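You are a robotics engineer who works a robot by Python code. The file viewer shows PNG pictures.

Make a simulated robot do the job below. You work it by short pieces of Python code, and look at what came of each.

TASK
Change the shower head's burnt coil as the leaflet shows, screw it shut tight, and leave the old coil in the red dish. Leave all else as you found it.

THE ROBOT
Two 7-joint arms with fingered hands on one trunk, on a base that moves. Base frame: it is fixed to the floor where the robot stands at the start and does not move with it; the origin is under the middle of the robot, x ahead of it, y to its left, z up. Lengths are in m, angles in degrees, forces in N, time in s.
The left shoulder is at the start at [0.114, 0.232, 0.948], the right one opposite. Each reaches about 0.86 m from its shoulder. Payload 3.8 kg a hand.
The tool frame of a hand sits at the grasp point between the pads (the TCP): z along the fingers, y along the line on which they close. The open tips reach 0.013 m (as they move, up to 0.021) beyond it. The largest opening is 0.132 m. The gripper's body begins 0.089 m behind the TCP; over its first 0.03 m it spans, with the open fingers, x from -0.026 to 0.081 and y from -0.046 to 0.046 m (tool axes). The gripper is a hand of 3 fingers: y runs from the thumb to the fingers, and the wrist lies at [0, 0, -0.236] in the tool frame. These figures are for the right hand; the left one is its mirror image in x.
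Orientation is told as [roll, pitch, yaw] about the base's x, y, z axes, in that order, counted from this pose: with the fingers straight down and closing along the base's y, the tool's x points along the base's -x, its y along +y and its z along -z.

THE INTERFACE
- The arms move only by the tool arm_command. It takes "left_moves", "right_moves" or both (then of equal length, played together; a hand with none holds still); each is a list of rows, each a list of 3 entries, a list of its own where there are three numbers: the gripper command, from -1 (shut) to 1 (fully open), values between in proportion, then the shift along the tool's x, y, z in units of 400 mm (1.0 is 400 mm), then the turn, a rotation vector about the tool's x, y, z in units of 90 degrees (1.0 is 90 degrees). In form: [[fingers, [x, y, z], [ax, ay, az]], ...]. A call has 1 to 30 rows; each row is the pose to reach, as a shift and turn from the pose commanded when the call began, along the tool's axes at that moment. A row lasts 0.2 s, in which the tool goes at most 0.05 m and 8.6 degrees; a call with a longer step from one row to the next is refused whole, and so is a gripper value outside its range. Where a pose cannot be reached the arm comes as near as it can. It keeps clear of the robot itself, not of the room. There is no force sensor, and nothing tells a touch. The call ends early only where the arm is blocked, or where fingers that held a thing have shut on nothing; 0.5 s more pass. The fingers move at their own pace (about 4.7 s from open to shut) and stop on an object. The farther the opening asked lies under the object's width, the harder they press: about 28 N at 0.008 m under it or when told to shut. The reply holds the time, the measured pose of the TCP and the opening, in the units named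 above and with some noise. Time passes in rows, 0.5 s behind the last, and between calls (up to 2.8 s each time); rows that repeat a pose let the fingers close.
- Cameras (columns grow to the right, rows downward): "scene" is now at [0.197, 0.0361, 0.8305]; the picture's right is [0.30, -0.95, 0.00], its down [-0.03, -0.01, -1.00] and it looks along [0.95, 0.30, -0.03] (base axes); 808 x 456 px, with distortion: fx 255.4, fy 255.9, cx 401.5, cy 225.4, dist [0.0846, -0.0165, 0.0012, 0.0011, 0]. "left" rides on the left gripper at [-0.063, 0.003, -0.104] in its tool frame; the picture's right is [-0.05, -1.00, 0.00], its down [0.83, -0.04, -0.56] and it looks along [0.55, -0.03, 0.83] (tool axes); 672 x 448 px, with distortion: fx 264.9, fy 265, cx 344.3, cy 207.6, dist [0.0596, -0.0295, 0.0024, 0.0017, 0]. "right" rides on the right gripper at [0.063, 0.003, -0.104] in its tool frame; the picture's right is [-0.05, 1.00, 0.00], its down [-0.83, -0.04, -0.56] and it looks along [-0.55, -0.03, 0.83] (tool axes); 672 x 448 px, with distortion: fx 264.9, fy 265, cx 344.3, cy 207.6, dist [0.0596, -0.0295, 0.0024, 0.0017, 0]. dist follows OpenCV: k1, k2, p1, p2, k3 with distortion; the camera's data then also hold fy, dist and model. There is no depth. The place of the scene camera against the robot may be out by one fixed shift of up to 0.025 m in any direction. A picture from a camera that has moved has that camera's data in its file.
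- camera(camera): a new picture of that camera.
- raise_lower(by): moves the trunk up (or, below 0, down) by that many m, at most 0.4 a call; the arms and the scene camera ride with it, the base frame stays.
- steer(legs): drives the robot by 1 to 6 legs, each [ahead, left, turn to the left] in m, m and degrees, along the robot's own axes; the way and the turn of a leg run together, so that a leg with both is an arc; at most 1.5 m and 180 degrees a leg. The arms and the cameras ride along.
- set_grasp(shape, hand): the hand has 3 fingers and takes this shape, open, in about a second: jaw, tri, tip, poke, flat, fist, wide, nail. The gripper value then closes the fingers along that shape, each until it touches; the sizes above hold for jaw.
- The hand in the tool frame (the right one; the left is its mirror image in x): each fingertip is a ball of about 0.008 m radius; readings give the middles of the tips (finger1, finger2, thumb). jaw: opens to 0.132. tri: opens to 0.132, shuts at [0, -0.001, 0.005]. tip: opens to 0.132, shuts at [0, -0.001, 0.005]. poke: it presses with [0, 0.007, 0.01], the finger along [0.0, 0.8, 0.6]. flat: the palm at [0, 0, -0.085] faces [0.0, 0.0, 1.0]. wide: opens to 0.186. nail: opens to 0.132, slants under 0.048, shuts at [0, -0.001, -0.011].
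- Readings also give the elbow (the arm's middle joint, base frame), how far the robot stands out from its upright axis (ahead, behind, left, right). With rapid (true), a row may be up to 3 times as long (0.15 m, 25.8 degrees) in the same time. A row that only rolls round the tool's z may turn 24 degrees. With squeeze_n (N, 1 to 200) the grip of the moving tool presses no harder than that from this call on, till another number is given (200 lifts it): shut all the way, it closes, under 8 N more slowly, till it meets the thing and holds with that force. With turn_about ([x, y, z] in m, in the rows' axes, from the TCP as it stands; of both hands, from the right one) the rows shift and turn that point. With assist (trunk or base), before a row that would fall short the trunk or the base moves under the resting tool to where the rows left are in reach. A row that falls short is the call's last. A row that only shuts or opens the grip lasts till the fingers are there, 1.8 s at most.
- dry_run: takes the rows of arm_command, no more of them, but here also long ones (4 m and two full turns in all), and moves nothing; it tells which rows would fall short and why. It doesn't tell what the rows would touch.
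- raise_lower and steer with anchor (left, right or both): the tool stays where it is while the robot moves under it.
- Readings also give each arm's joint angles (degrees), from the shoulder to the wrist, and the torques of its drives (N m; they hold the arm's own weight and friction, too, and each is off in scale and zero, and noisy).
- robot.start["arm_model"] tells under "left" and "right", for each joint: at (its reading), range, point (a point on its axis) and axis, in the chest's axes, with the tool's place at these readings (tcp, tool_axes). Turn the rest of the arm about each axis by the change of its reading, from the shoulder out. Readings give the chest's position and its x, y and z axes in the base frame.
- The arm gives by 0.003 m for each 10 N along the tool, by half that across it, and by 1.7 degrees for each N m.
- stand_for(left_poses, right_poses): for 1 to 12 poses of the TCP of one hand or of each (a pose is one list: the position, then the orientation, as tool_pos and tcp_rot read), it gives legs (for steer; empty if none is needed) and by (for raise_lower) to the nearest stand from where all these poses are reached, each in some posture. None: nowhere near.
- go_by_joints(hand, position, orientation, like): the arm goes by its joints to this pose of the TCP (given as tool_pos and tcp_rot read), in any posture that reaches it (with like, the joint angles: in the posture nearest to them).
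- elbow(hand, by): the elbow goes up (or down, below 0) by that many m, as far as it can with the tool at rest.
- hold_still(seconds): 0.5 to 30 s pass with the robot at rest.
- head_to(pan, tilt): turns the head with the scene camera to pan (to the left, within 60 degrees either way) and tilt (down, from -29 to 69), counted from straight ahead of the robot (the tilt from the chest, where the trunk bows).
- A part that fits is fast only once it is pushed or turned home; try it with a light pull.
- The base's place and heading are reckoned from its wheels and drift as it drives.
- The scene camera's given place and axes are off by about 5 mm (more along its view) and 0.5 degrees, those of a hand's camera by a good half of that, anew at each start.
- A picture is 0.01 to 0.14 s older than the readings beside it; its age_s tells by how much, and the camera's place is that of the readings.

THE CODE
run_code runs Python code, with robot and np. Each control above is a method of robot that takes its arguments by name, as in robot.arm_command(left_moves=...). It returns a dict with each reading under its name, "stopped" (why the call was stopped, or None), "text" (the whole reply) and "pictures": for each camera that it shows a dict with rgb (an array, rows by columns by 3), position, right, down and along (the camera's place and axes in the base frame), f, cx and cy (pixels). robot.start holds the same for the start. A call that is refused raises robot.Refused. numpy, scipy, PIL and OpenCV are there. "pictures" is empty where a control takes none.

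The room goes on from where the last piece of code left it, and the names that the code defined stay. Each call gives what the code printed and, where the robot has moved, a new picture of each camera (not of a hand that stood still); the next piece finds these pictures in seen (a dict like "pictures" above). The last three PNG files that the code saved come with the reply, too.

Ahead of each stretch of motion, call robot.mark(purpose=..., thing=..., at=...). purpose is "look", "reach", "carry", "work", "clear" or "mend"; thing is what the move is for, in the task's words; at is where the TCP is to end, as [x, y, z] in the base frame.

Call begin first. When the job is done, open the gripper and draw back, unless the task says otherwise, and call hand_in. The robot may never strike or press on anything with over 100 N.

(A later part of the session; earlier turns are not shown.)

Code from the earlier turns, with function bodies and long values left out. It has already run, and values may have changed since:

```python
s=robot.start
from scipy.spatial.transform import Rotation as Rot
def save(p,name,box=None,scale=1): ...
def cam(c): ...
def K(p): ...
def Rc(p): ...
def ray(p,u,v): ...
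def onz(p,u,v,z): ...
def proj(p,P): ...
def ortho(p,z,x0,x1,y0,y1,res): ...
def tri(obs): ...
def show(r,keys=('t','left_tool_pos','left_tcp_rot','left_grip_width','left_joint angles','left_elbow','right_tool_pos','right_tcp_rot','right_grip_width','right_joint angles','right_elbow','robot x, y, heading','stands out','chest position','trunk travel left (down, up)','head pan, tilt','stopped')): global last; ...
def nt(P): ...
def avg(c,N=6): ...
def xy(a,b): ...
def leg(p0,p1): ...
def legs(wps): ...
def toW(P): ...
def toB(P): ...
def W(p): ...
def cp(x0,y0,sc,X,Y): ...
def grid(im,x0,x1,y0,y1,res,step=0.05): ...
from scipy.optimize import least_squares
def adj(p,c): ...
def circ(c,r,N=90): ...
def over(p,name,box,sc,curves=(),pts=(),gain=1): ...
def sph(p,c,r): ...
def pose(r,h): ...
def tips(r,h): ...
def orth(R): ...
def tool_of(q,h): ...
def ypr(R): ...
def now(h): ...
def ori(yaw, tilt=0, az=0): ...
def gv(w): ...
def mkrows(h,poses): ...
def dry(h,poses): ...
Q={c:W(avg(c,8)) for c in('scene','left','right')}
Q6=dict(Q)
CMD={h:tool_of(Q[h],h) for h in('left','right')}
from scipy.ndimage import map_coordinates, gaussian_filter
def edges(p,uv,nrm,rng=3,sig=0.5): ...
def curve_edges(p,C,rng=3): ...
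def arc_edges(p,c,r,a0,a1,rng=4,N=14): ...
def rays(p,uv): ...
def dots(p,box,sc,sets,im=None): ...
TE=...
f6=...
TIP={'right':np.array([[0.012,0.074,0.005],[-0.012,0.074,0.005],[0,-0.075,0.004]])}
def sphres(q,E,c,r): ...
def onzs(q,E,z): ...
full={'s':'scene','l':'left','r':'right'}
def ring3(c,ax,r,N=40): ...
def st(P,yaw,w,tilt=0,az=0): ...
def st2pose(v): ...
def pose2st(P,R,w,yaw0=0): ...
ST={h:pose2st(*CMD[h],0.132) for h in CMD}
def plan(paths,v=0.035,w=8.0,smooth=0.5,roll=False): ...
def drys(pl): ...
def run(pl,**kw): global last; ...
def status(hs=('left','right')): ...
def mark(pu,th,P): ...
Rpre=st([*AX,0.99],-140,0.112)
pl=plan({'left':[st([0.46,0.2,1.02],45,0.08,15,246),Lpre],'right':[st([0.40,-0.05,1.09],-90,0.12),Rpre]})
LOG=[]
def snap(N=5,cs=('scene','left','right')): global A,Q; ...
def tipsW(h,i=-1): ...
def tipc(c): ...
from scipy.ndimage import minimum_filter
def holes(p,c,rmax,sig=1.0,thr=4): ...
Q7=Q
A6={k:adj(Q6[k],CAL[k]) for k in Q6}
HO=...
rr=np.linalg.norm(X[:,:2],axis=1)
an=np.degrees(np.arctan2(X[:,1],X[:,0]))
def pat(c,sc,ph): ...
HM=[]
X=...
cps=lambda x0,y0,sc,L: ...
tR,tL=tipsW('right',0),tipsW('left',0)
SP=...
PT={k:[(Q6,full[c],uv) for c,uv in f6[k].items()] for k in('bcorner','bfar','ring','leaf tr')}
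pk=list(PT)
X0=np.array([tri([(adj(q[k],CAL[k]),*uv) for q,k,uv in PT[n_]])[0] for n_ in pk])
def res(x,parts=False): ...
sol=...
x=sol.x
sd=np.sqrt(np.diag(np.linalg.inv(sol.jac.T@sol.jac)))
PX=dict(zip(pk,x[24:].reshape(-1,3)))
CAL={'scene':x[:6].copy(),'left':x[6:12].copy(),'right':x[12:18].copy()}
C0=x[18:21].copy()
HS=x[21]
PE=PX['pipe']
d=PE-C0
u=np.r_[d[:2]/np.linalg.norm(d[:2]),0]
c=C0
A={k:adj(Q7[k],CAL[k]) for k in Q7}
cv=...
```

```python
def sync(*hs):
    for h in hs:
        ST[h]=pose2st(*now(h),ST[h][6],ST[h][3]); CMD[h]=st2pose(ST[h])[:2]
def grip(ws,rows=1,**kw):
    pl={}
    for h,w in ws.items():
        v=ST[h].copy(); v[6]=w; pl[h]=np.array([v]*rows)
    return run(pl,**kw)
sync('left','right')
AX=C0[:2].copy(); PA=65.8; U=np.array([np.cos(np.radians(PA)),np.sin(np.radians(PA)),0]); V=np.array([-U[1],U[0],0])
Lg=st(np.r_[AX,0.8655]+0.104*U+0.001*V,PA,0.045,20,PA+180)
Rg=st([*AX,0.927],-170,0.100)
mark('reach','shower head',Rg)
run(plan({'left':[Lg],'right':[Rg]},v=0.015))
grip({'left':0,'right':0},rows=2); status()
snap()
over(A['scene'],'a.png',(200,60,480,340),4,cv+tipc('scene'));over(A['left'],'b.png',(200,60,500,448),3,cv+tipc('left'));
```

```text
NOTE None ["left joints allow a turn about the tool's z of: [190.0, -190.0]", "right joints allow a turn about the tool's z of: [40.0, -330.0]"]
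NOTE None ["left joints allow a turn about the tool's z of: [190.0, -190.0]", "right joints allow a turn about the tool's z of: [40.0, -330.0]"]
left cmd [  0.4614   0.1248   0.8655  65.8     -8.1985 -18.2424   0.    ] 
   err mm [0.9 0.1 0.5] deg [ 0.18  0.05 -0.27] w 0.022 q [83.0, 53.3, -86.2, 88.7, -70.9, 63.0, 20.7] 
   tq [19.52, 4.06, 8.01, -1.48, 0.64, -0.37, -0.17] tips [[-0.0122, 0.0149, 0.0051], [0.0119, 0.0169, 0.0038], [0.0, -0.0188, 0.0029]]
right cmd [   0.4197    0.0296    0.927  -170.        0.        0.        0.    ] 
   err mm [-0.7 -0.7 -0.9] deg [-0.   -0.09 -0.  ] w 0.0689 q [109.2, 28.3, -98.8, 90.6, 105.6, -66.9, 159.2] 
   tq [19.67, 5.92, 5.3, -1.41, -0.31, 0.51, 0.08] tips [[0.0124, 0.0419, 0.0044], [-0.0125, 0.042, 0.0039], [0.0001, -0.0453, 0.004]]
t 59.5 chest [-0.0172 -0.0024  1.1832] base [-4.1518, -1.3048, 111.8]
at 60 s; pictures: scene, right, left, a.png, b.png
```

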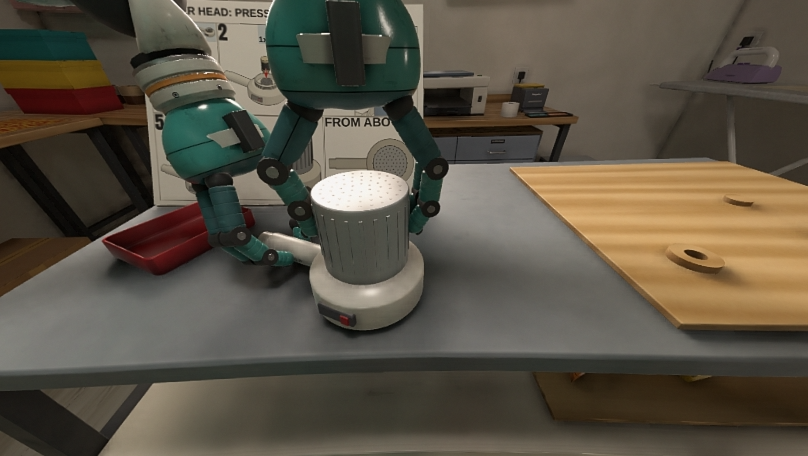

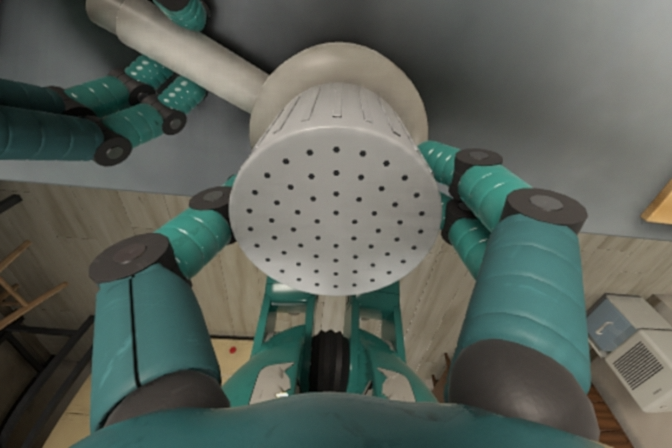

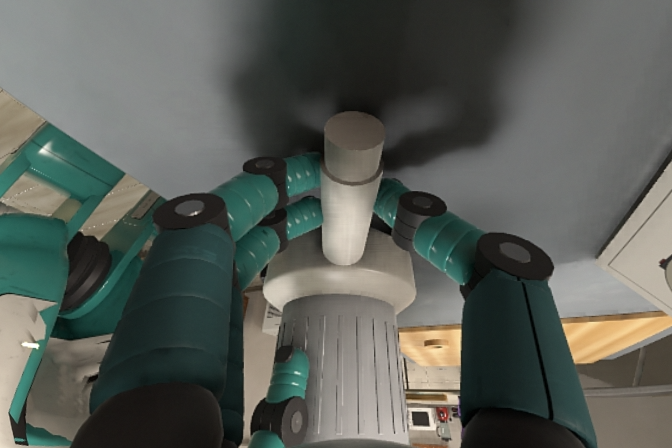

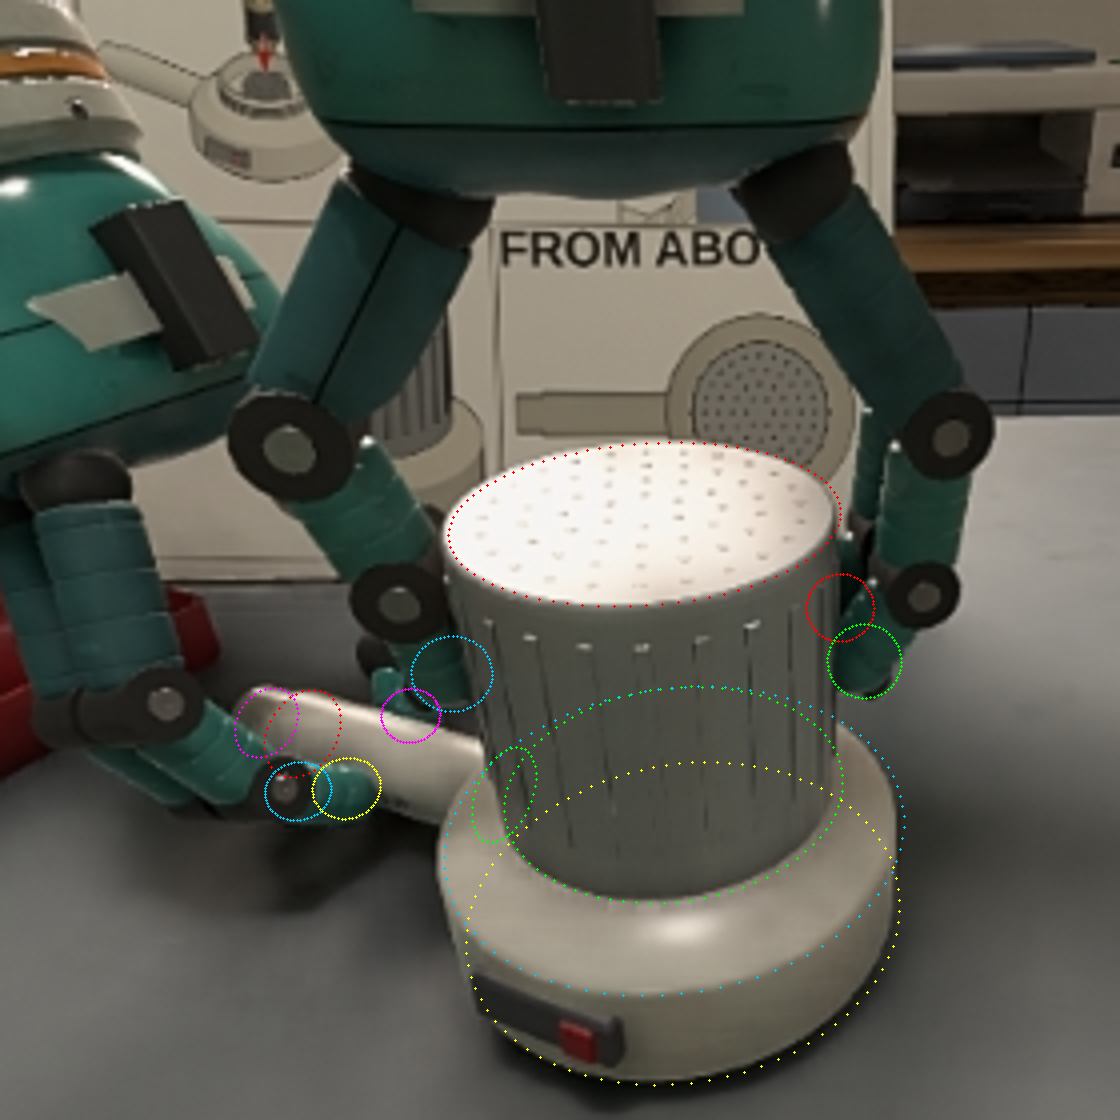

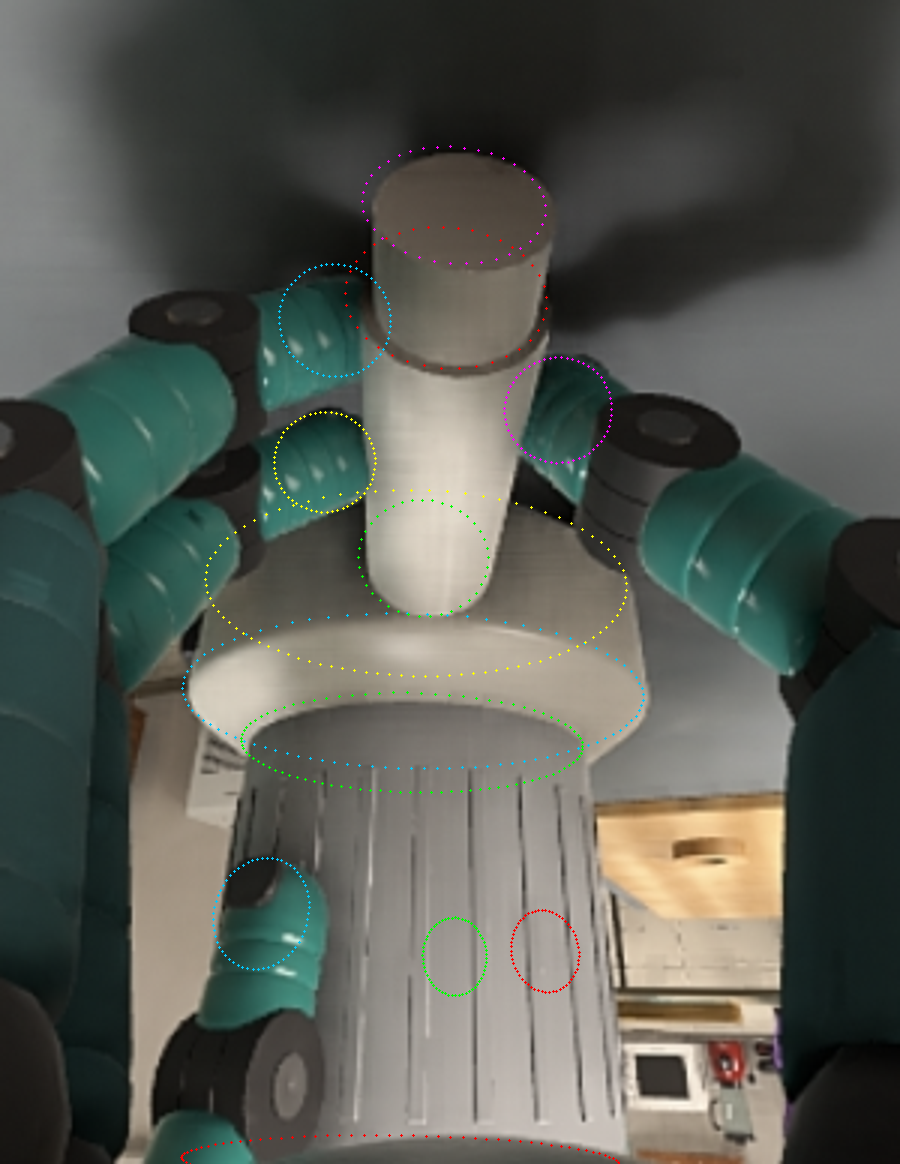

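```python
def capfit(p,c,sig=1.5,thr=4,ph0=None,tilt=False):
    E=holes(p,c,0.037,sig,thr); X=onzs(p,E,c[2]); best=None
    for ph in np.arange(0,60,2.):
        cc=np.r_[X.mean(0)[:2],c[2]] if len(E)>=57 else np.array(c)
        D=np.linalg.norm(X[:,None,:2]-pat(cc,HS,ph)[None,:,:2],axis=2); e=np.minimum(D.min(1),0.004).mean()
        if best is None or e<best[0]: best=(e,ph,cc)
    x=np.r_[best[2],best[1]/100,0,0]
    def model(x): return x[:3]+Rot.from_rotvec([x[4],x[5],0]).apply(pat([0,0,0],HS,x[3]*100))
    for it in range(4):
        i=np.linalg.norm(E[:,None]-proj(p,model(x))[None],axis=2).argmin(1)
        so=least_squares(lambda x:np.r_[(proj(p,model(x)[i])-E).ravel(),x[4:]*(1 if tilt else 1e4)],x,loss='cauchy',f_scale=0.4,x_scale=0.01); x=so.x
    return x[:3],round(x[3]*100%60,1),np.degrees(x[4:]).round(2),len(E),round(float(np.median(abs(so.fun))),2)
def capstat(zrel=-0.029):
    P,R=tool_of(Q['right'],'right'); a=capfit(A['right'],P+R@[0,0,zrel],tilt=True); print('cap by right',a,'in tool',R.T@(a[0]-P))
    try: print('cap by scene',capfit(A['scene'],a[0],0.5,5))
    except Exception as e: print(e)
capstat()
def roll(dyaw,dz,step=15):
    N=int(np.ceil(abs(dyaw)/step))+1; inc=np.ones(N); inc[0]=inc[-1]=0.5; t=np.cumsum(inc)/inc.sum()
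    pl=np.array([ST['right']+k*np.array([0,0,dz,dyaw,0,0,0]) for k in t]); return {'right':pl}
mark('work','shower head cap',ST['right'])
run(roll(80,0.0006,10)); status(); snap(); capstat()
```

```text
cap by right (array([0.4186, 0.0305, 0.9543]), np.float64(5.8), array([-0.34, -0.01]), 61, 0.03) in tool [-0.0001 -0.0016 -0.0282]
cap by scene (array([0.4192, 0.0306, 0.9558]), np.float64(5.6), array([ 0., -0.]), 61, 0.15)
NOTE None ["right joints allow a turn about the tool's z of: [120.0, -250.0]"]
left cmd [  0.4614   0.1248   0.8655  65.8     -8.1985 -18.2424   0.    ] 
   err mm [1.2 0.1 0.3] deg [ 0.18 -0.03 -0.32] w 0.0217 q [82.9, 53.2, -86.1, 88.5, -70.8, 63.1, 20.6] 
   tq [19.18, 5.46, 7.41, -1.87, 0.15, -0.25, -0.15] tips [[-0.012, 0.0157, 0.0052], [0.0124, 0.0173, 0.005], [0.0, -0.0179, 0.0025]]
right cmd [  0.4197   0.0296   0.9276 -90.       0.       0.       0.    ] 
   err mm [0.9 0.9 0.4] deg [-0.01  0.17  0.07] w 0.0688 q [105.3, 28.7, -93.6, 90.7, 101.1, -71.2, 80.4] 
   tq [18.86, 6.25, 4.83, -0.47, -0.17, -0.34, -0.02] tips [[0.0124, 0.0419, 0.0044], [-0.0125, 0.042, 0.0039], [0.0001, -0.0453, 0.004]]
t 61.7 chest [-0.0174 -0.0023  1.1832] base [-4.1518, -1.3048, 111.8]
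cap by right (array([0.4225, 0.0312, 0.9576]), np.float64(15.2), array([ 0.1 , -0.08]), 71, 4.63) in tool [ 0.0008  0.002  -0.0296]
cap by scene (array([0.4267, 0.0297, 0.9575]), np.float64(55.6), array([-0.,  0.]), 65, 1.2)
at 62 s; pictures: scene, right
```

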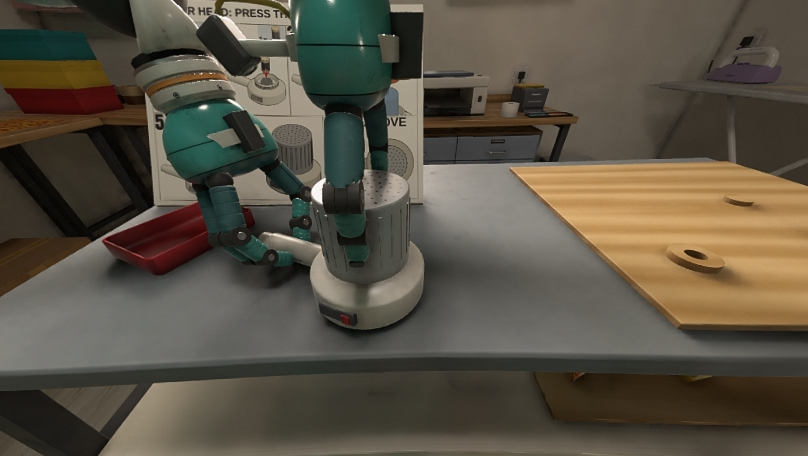

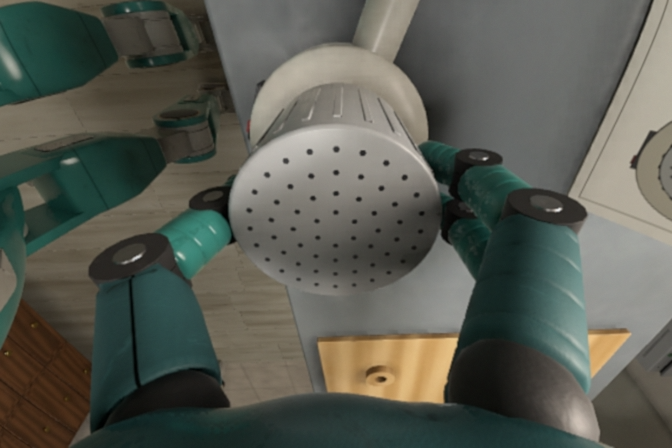

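```python
def capfit(p,c,sig=1.5,thr=4,tilt=False):
    E=holes(p,c,0.0355,sig,thr); X=onzs(p,E,c[2]); best=None
    for ph in np.arange(0,60,2.):
      for dx in(-.002,0,.002):
       for dy in(-.002,0,.002):
        cc=np.array(c)+[dx,dy,0]
        D=np.linalg.norm(X[:,None,:2]-pat(cc,HS,ph)[None,:,:2],axis=2); e=np.minimum(D.min(1),0.003).mean()
        if best is None or e<best[0]: best=(e,ph,cc)
    x=np.r_[best[2],best[1]/100,0,0]
    def model(x): return x[:3]+Rot.from_rotvec([x[4],x[5],0]).apply(pat([0,0,0],HS,x[3]*100))
    for it in range(4):
        i=np.linalg.norm(E[:,None]-proj(p,model(x))[None],axis=2).argmin(1)
        so=least_squares(lambda x:np.r_[(proj(p,model(x)[i])-E).ravel(),x[4:]*(1 if tilt else 1e4)],x,loss='cauchy',f_scale=0.4,x_scale=0.01); x=so.x
    return x[:3],float(round(x[3]*100%60,1)),np.degrees(x[4:]).round(2),len(E),round(float(np.median(abs(so.fun))),2)
def capstat(zrel=-0.0285):
    P,R=tool_of(Q['right'],'right'); a=capfit(A['right'],P+R@[0,-0.0015,zrel],tilt=True); print('cap by right',a,'in tool',R.T@(a[0]-P))
    try: print('cap by scene',capfit(A['scene'],a[0]+[0,0,0.001],0.5,5))
    except Exception as e: print(e)
capstat()
run(roll(240,0.002,18)); status(); snap(); capstat()
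save(np.hstack([over(adj(LOG[i][0]['left'],CAL['left']),None,(260,250,420,448),5) for i in(1,-1)]),'a.png')
```

```text
cap by right (array([0.4188, 0.0305, 0.9563]), 25.7, array([-0.04, -0.57]), 60, 0.04) in tool [ 0.0001 -0.0017 -0.0283]
cap by scene (array([0.4228, 0.0306, 0.955 ]), 25.4, array([ 0., -0.]), 59, 0.34)
NOTE None ["right joints allow a turn about the tool's z of: [360.0, -10.0]"]
left cmd [  0.4614   0.1248   0.8655  65.8     -8.1985 -18.2424   0.    ] 
   err mm [1.1 0.2 0.1] deg [ 0.21 -0.01 -0.31] w 0.0217 q [82.8, 53.1, -86.2, 88.4, -70.8, 63.1, 20.5] 
   tq [19.46, 5.37, 7.52, -1.52, 0.28, -0.36, -0.12] tips [[-0.012, 0.0157, 0.0052], [0.0119, 0.0169, 0.004], [0.0, -0.0179, 0.0025]]
right cmd [  0.4197   0.0296   0.9296 150.       0.       0.       0.    ] 
   err mm [-0.2 -1.3  0.1] deg [ 0.04  0.13 -0.01] w 0.0688 q [98.3, 28.7, -84.3, 90.6, 94.3, -79.1, -158.8] 
   tq [19.07, 4.23, 5.49, 0.57, -0.06, 0.01, -0.02] tips [[0.0124, 0.0419, 0.0044], [-0.0125, 0.042, 0.0039], [0.0001, -0.0453, 0.004]]
t 65.1 chest [-0.0178 -0.0024  1.1835] base [-4.1518, -1.3048, 111.8]
cap by right (array([0.4204, 0.0296, 0.958 ]), 25.8, array([-0.15,  0.26]), 60, 0.03) in tool [ 0.0002 -0.0017 -0.0283]
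cap by scene (array([0.4186, 0.03  , 0.9591]), 25.3, array([ 0., -0.]), 65, 0.19)
at 65 s; pictures: scene, right, a.png
```

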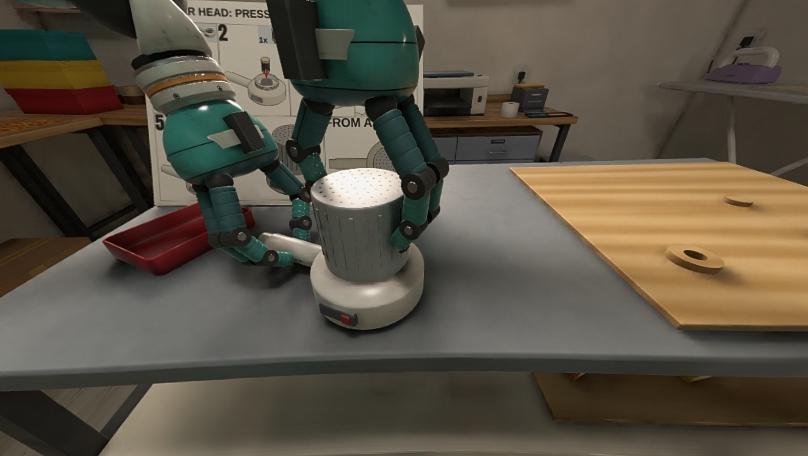

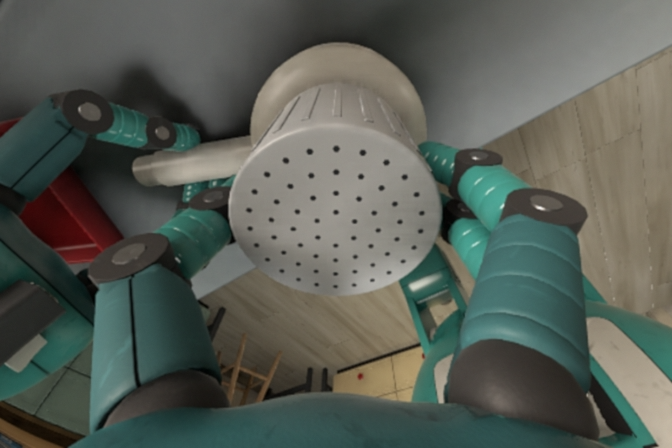

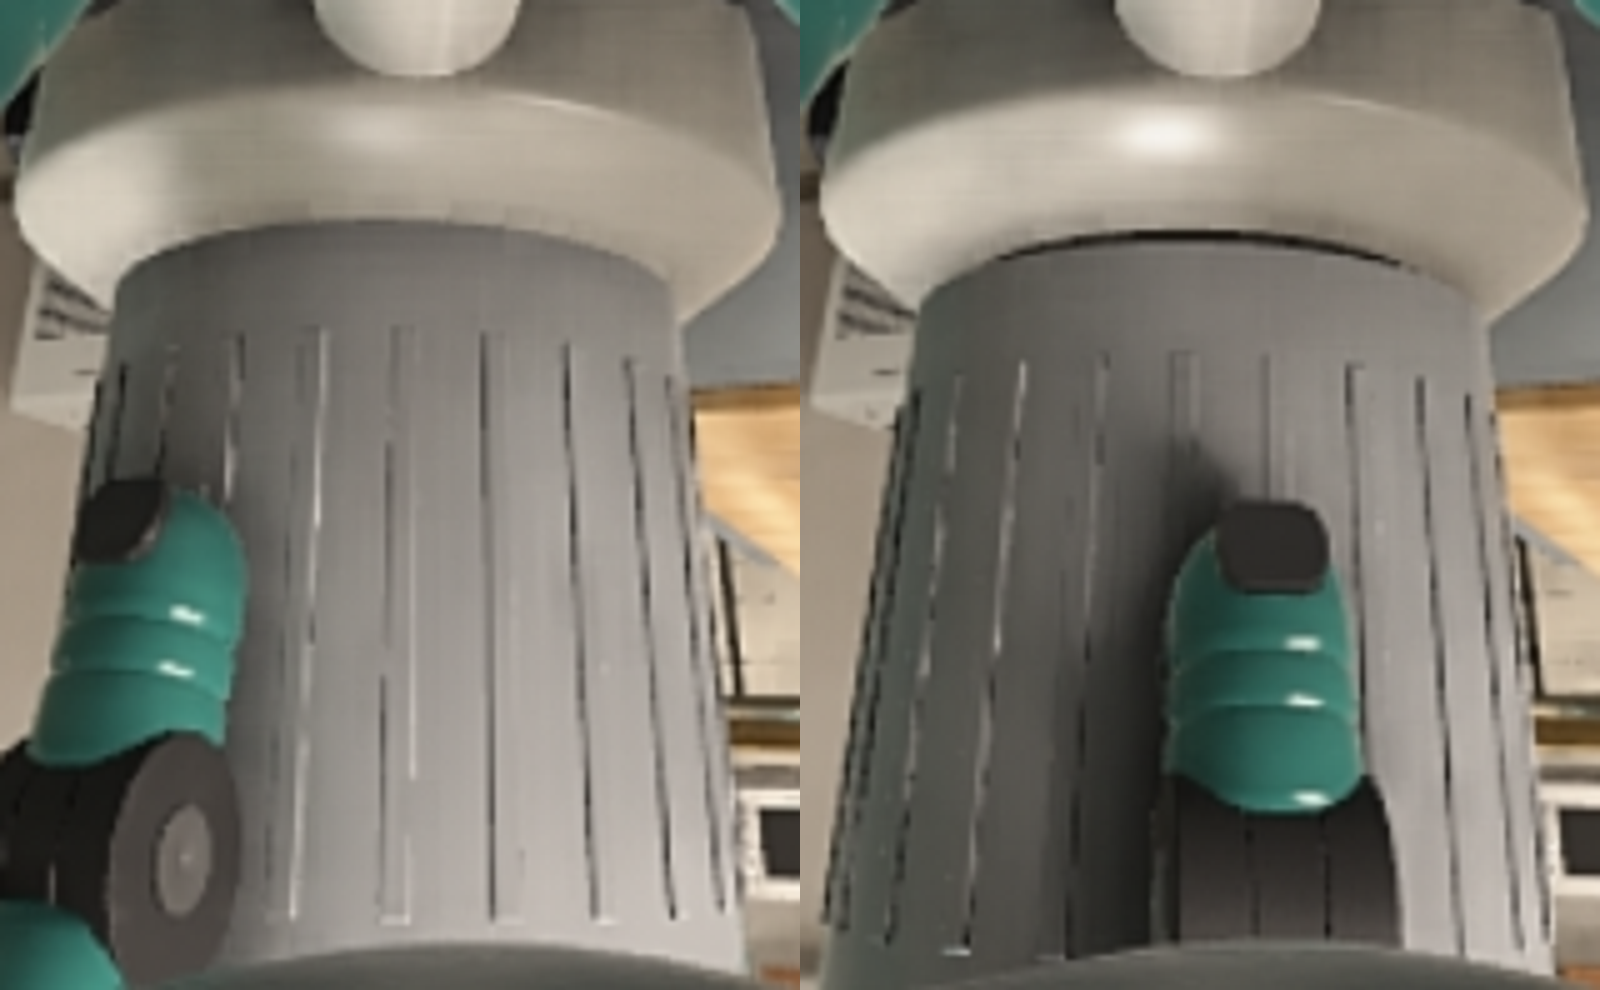

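```python
def rel(h,dx=0,dy=0,dz=0,dyaw=0,w=None):
    v=ST[h].copy(); v[:4]+=[dx,dy,dz,dyaw]
    if w is not None: v[6]=w
    return v
run({'right':np.array([rel('right',dz=0.003)])}); status(); snap(); capstat()
def cmp(c,box,sc,idx,name): save(np.hstack([over(LOG[i][0][c],None,box,sc) for i in idx]),name)
cmp('left',(260,250,420,448),5,(-2,-1),'a.png'); cmp('scene',(300,220,430,340),6,(-2,-1),'b.png')
```

```text
NOTE None ["right joints allow a turn about the tool's z of: [360.0, -10.0]"]
left cmd [  0.4614   0.1248   0.8655  65.8     -8.1985 -18.2424   0.    ] 
   err mm [ 0.4 -1.3 -0.6] deg [ 0.12  0.08 -0.34] w 0.0217 q [82.8, 53.2, -86.2, 88.5, -70.8, 63.0, 20.5] 
   tq [19.0, 5.09, 7.45, -0.91, 0.43, -0.39, -0.17] tips [[-0.012, 0.0157, 0.0052], [0.0119, 0.0169, 0.004], [0.0, -0.0179, 0.0025]]
right cmd [  0.4197   0.0296   0.9326 150.       0.       0.       0.    ] 
   err mm [ 1.2  0.1 -2.3] deg [-0.03  0.22 -0.1 ] w 0.0688 q [98.4, 28.6, -84.2, 90.6, 94.3, -79.2, -158.6] 
   tq [22.25, 5.7, 6.69, 0.25, -0.11, 0.31, 0.06] tips [[0.0124, 0.0419, 0.0044], [-0.0125, 0.042, 0.0039], [0.0001, -0.0453, 0.004]]
t 65.8 chest [-0.0175 -0.0024  1.1835] base [-4.1518, -1.3048, 111.8]
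cap by right (array([0.4214, 0.0312, 0.9585]), 25.8, array([-0.44, -0.33]), 60, 0.04) in tool [-0.0002 -0.0016 -0.0281]
cap by scene (array([0.4192, 0.031 , 0.959 ]), 25.8, array([ 0., -0.]), 54, 0.22)
at 66 s; pictures: scene, a.png, b.png
```

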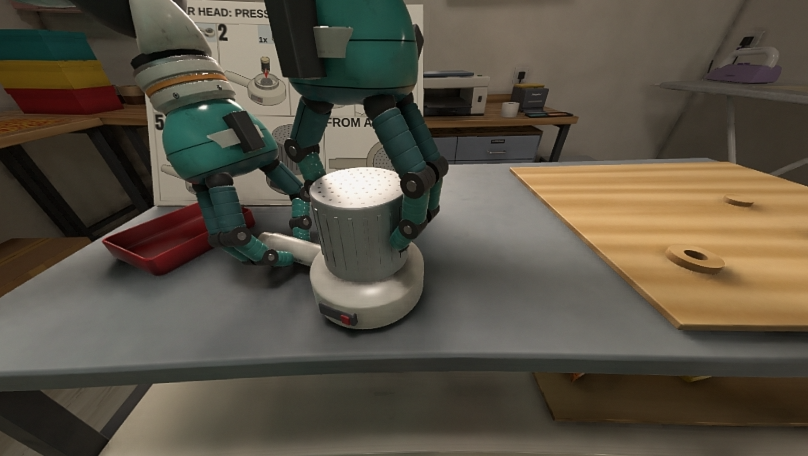

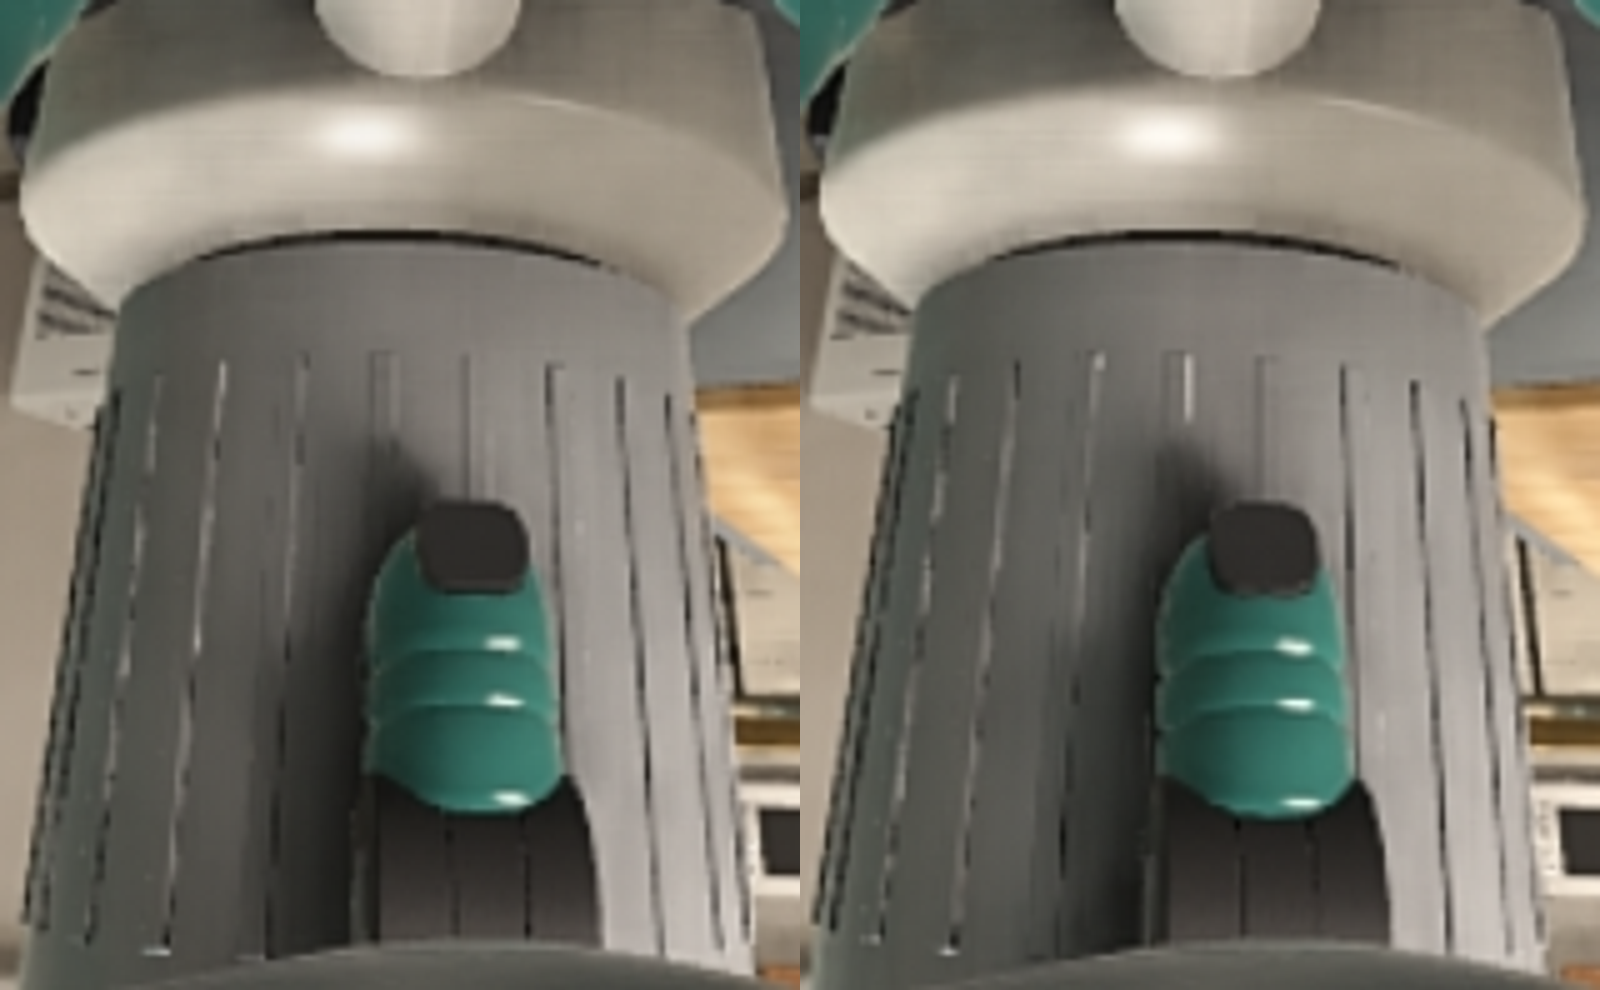

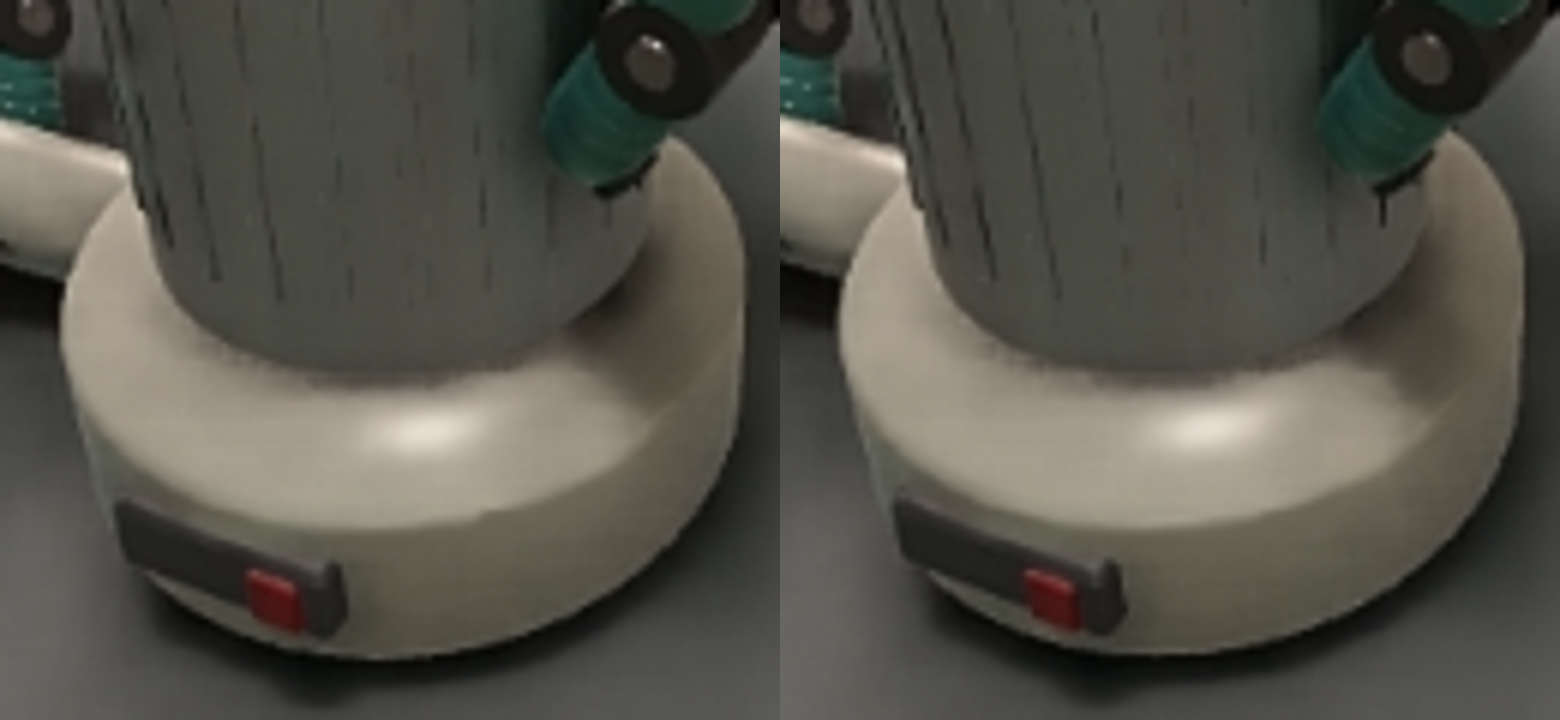

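```python
import re
def run(pl,**kw):
    global last
    n_=len(next(iter(pl.values())))
    for i in range(0,n_,30):
        r=robot.arm_command(**{h+'_moves':mkrows(h,[st2pose(v) for v in pl[h][i:i+30]]) for h in pl},**kw); last=r
        for h in pl:
            ST[h]=np.array(pl[h][i:i+30][-1]).copy(); CMD[h]=st2pose(ST[h])[:2]
        ex=[l for l in r['text'].split('\n') if l.split(':')[0] not in s and 'joints allow' not in l]
        if ex or r['stopped']: print('NOTE',r['stopped'],ex)
        if r['stopped'] or any('short' in l for l in ex): raise RuntimeError('call ended early')
def seq(h,*parts):
    keep=ST[h].copy(); out=[]
    for f in parts:
        a=f(); a=a[h] if isinstance(a,dict) else np.atleast_2d(a); out+=list(a); ST[h]=np.array(a[-1]).copy()
    ST[h]=keep; return {h:np.array(out)}
mark('work','shower head cap',rel('right',dz=-0.002))
run(seq('right',lambda:rel('right',dz=-0.002),lambda:rel('right',w=0.098),lambda:roll(-320,0,22),lambda:[rel('right',w=0)]*2))
status(('right',)); snap(); capstat()
run(roll(170,0.0035,18)); status(); snap(); capstat()
cmp('left',(260,250,420,448),5,(-2,-1),'a.png')
```

```text
right cmd [   0.4197    0.0296    0.9306 -170.        0.        0.        0.    ] 
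   err mm [ 1.  -1.2 -0.9] deg [ 0.15 -0.02 -0.06] w 0.0695 q [109.8, 28.4, -99.0, 90.7, 106.1, -66.9, 158.9] 
   tq [20.11, 5.32, 5.16, -1.54, -0.13, 0.27, 0.05] tips [[0.0118, 0.0429, 0.0056], [-0.0125, 0.042, 0.0039], [0.0001, -0.0453, 0.004]]
t 72.6 chest [-0.017  -0.0024  1.183 ] base [-4.1518, -1.3048, 111.8]
cap by right (array([0.4217, 0.0303, 0.9581]), 25.7, array([-0.34,  0.  ]), 60, 0.04) in tool [ 0.0013 -0.0017 -0.0283]
cap by scene (array([0.4209, 0.0302, 0.9583]), 25.4, array([ 0., -0.]), 60, 0.16)
left cmd [  0.4614   0.1248   0.8655  65.8     -8.1985 -18.2424   0.    ] 
   err mm [ 0.4 -1.  -0. ] deg [0.07 0.2  0.02] w 0.0213 q [83.2, 53.2, -86.3, 88.8, -71.1, 63.1, 21.0] 
   tq [18.72, 5.9, 6.31, -1.88, -0.26, -0.04, -0.11] tips [[-0.0114, 0.0147, 0.0049], [0.0119, 0.0169, 0.004], [0.0004, -0.0185, 0.0037]]
right cmd [0.4197 0.0296 0.9341 0.     0.     0.     0.    ] 
   err mm [-1.   0.5 -2.5] deg [-0.03  0.21  0.02] w 0.0694 q [102.2, 29.1, -88.7, 91.0, 97.7, -75.4, -8.7] 
   tq [21.44, 6.46, 5.99, -0.71, 0.17, -0.61, 0.04] tips [[0.0118, 0.0429, 0.0056], [-0.0125, 0.042, 0.0039], [0.0001, -0.0453, 0.004]]
t 75.2 chest [-0.0169 -0.0025  1.1831] base [-4.1518, -1.3048, 111.8]
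cap by right (array([0.4168, 0.0284, 0.9597]), 15.5, array([ 0.35, -0.96]), 60, 0.04) in tool [ 0.0017 -0.0016 -0.0281]
cap by scene (array([0.4181, 0.0299, 0.9606]), 15.2, array([ 0., -0.]), 58, 0.22)
at 75 s; pictures: scene, right, a.png
```

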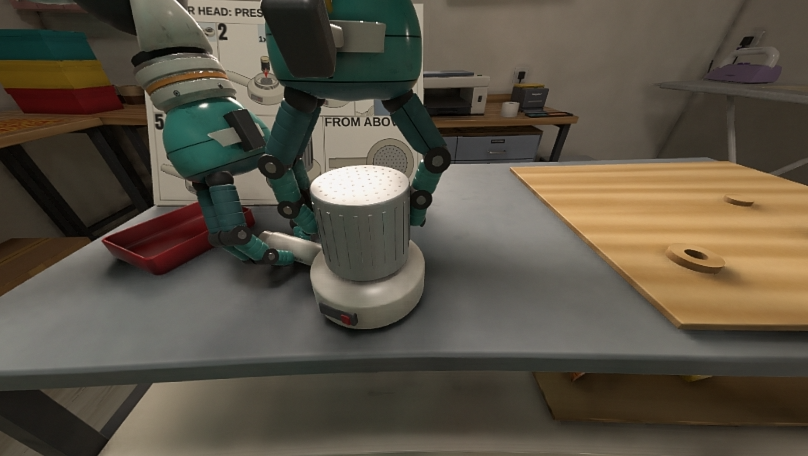

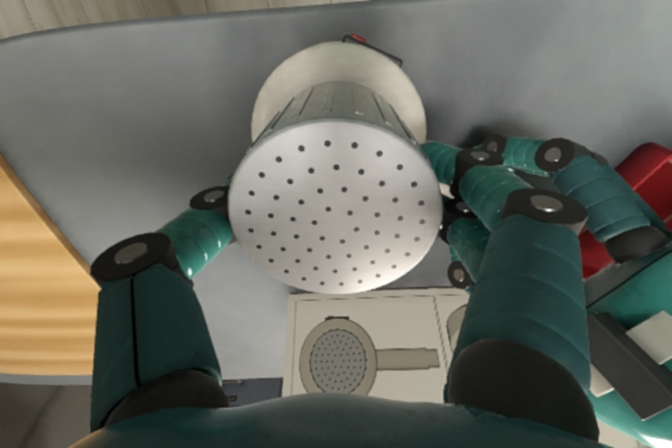

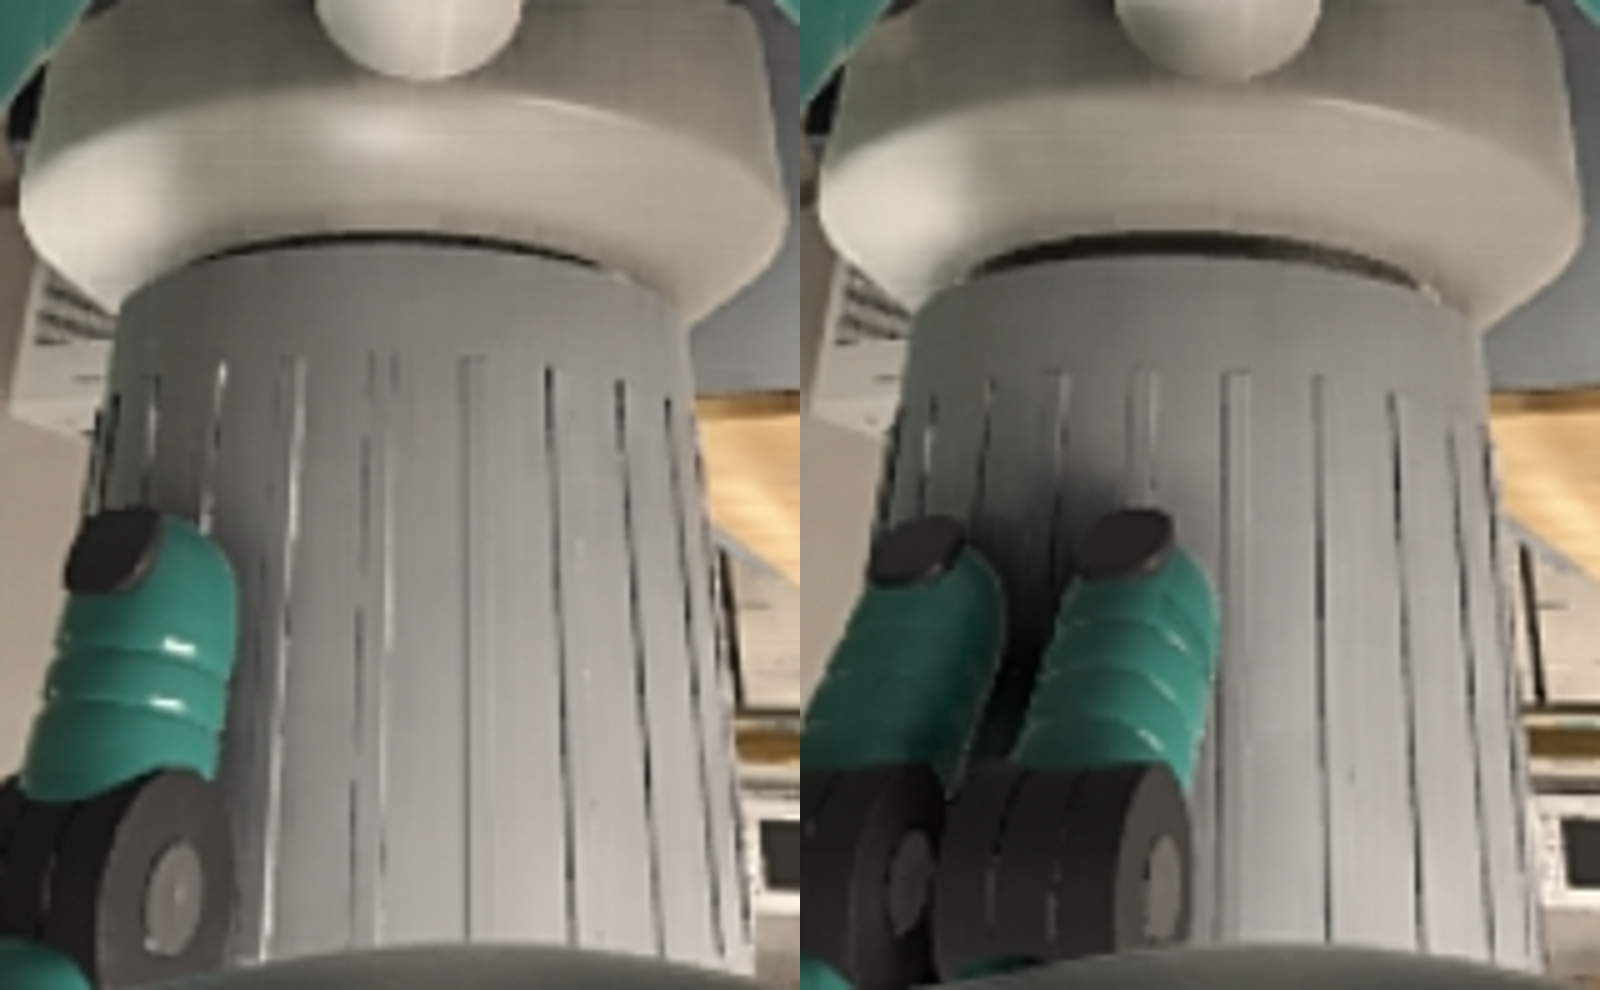

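```python
run(roll(150,0.0015,18)); status(); snap(); capstat()
cmp('left',(260,250,420,448),5,(-2,-1),'a.png')
```

```text
left cmd [  0.4614   0.1248   0.8655  65.8     -8.1985 -18.2424   0.    ] 
   err mm [-0.4  0.6 -0.6] deg [0.11 0.07 0.03] w 0.0213 q [83.0, 53.1, -86.3, 88.6, -71.0, 63.1, 20.9] 
   tq [18.16, 5.12, 6.68, -1.64, -0.02, 0.01, -0.14] tips [[-0.0112, 0.0146, 0.0041], [0.0119, 0.0157, 0.0038], [0.0003, -0.0189, 0.0044]]
right cmd [  0.4197   0.0296   0.9356 150.       0.       0.       0.    ] 
   err mm [-0.2 -1.2 -1.4] deg [ 0.17 -0.2  -0.07] w 0.0694 q [98.2, 28.6, -83.4, 90.3, 94.5, -80.1, -159.1] 
   tq [22.2, 5.19, 6.87, -0.15, 0.11, -0.19, 0.06] tips [[0.0118, 0.0429, 0.0056], [-0.0125, 0.042, 0.0039], [0.0001, -0.0453, 0.004]]
t 77.6 chest [-0.0173 -0.0024  1.1834] base [-4.1517, -1.3048, 111.8]
cap by right (array([0.422 , 0.0291, 0.9623]), 45.7, array([-0.09,  0.98]), 60, 0.04) in tool [ 0.0017 -0.0018 -0.028 ]
cap by scene (array([0.4355, 0.029 , 0.9594]), 44.5, array([ 0., -0.]), 68, 0.64)
at 78 s; pictures: scene, right, a.png
```

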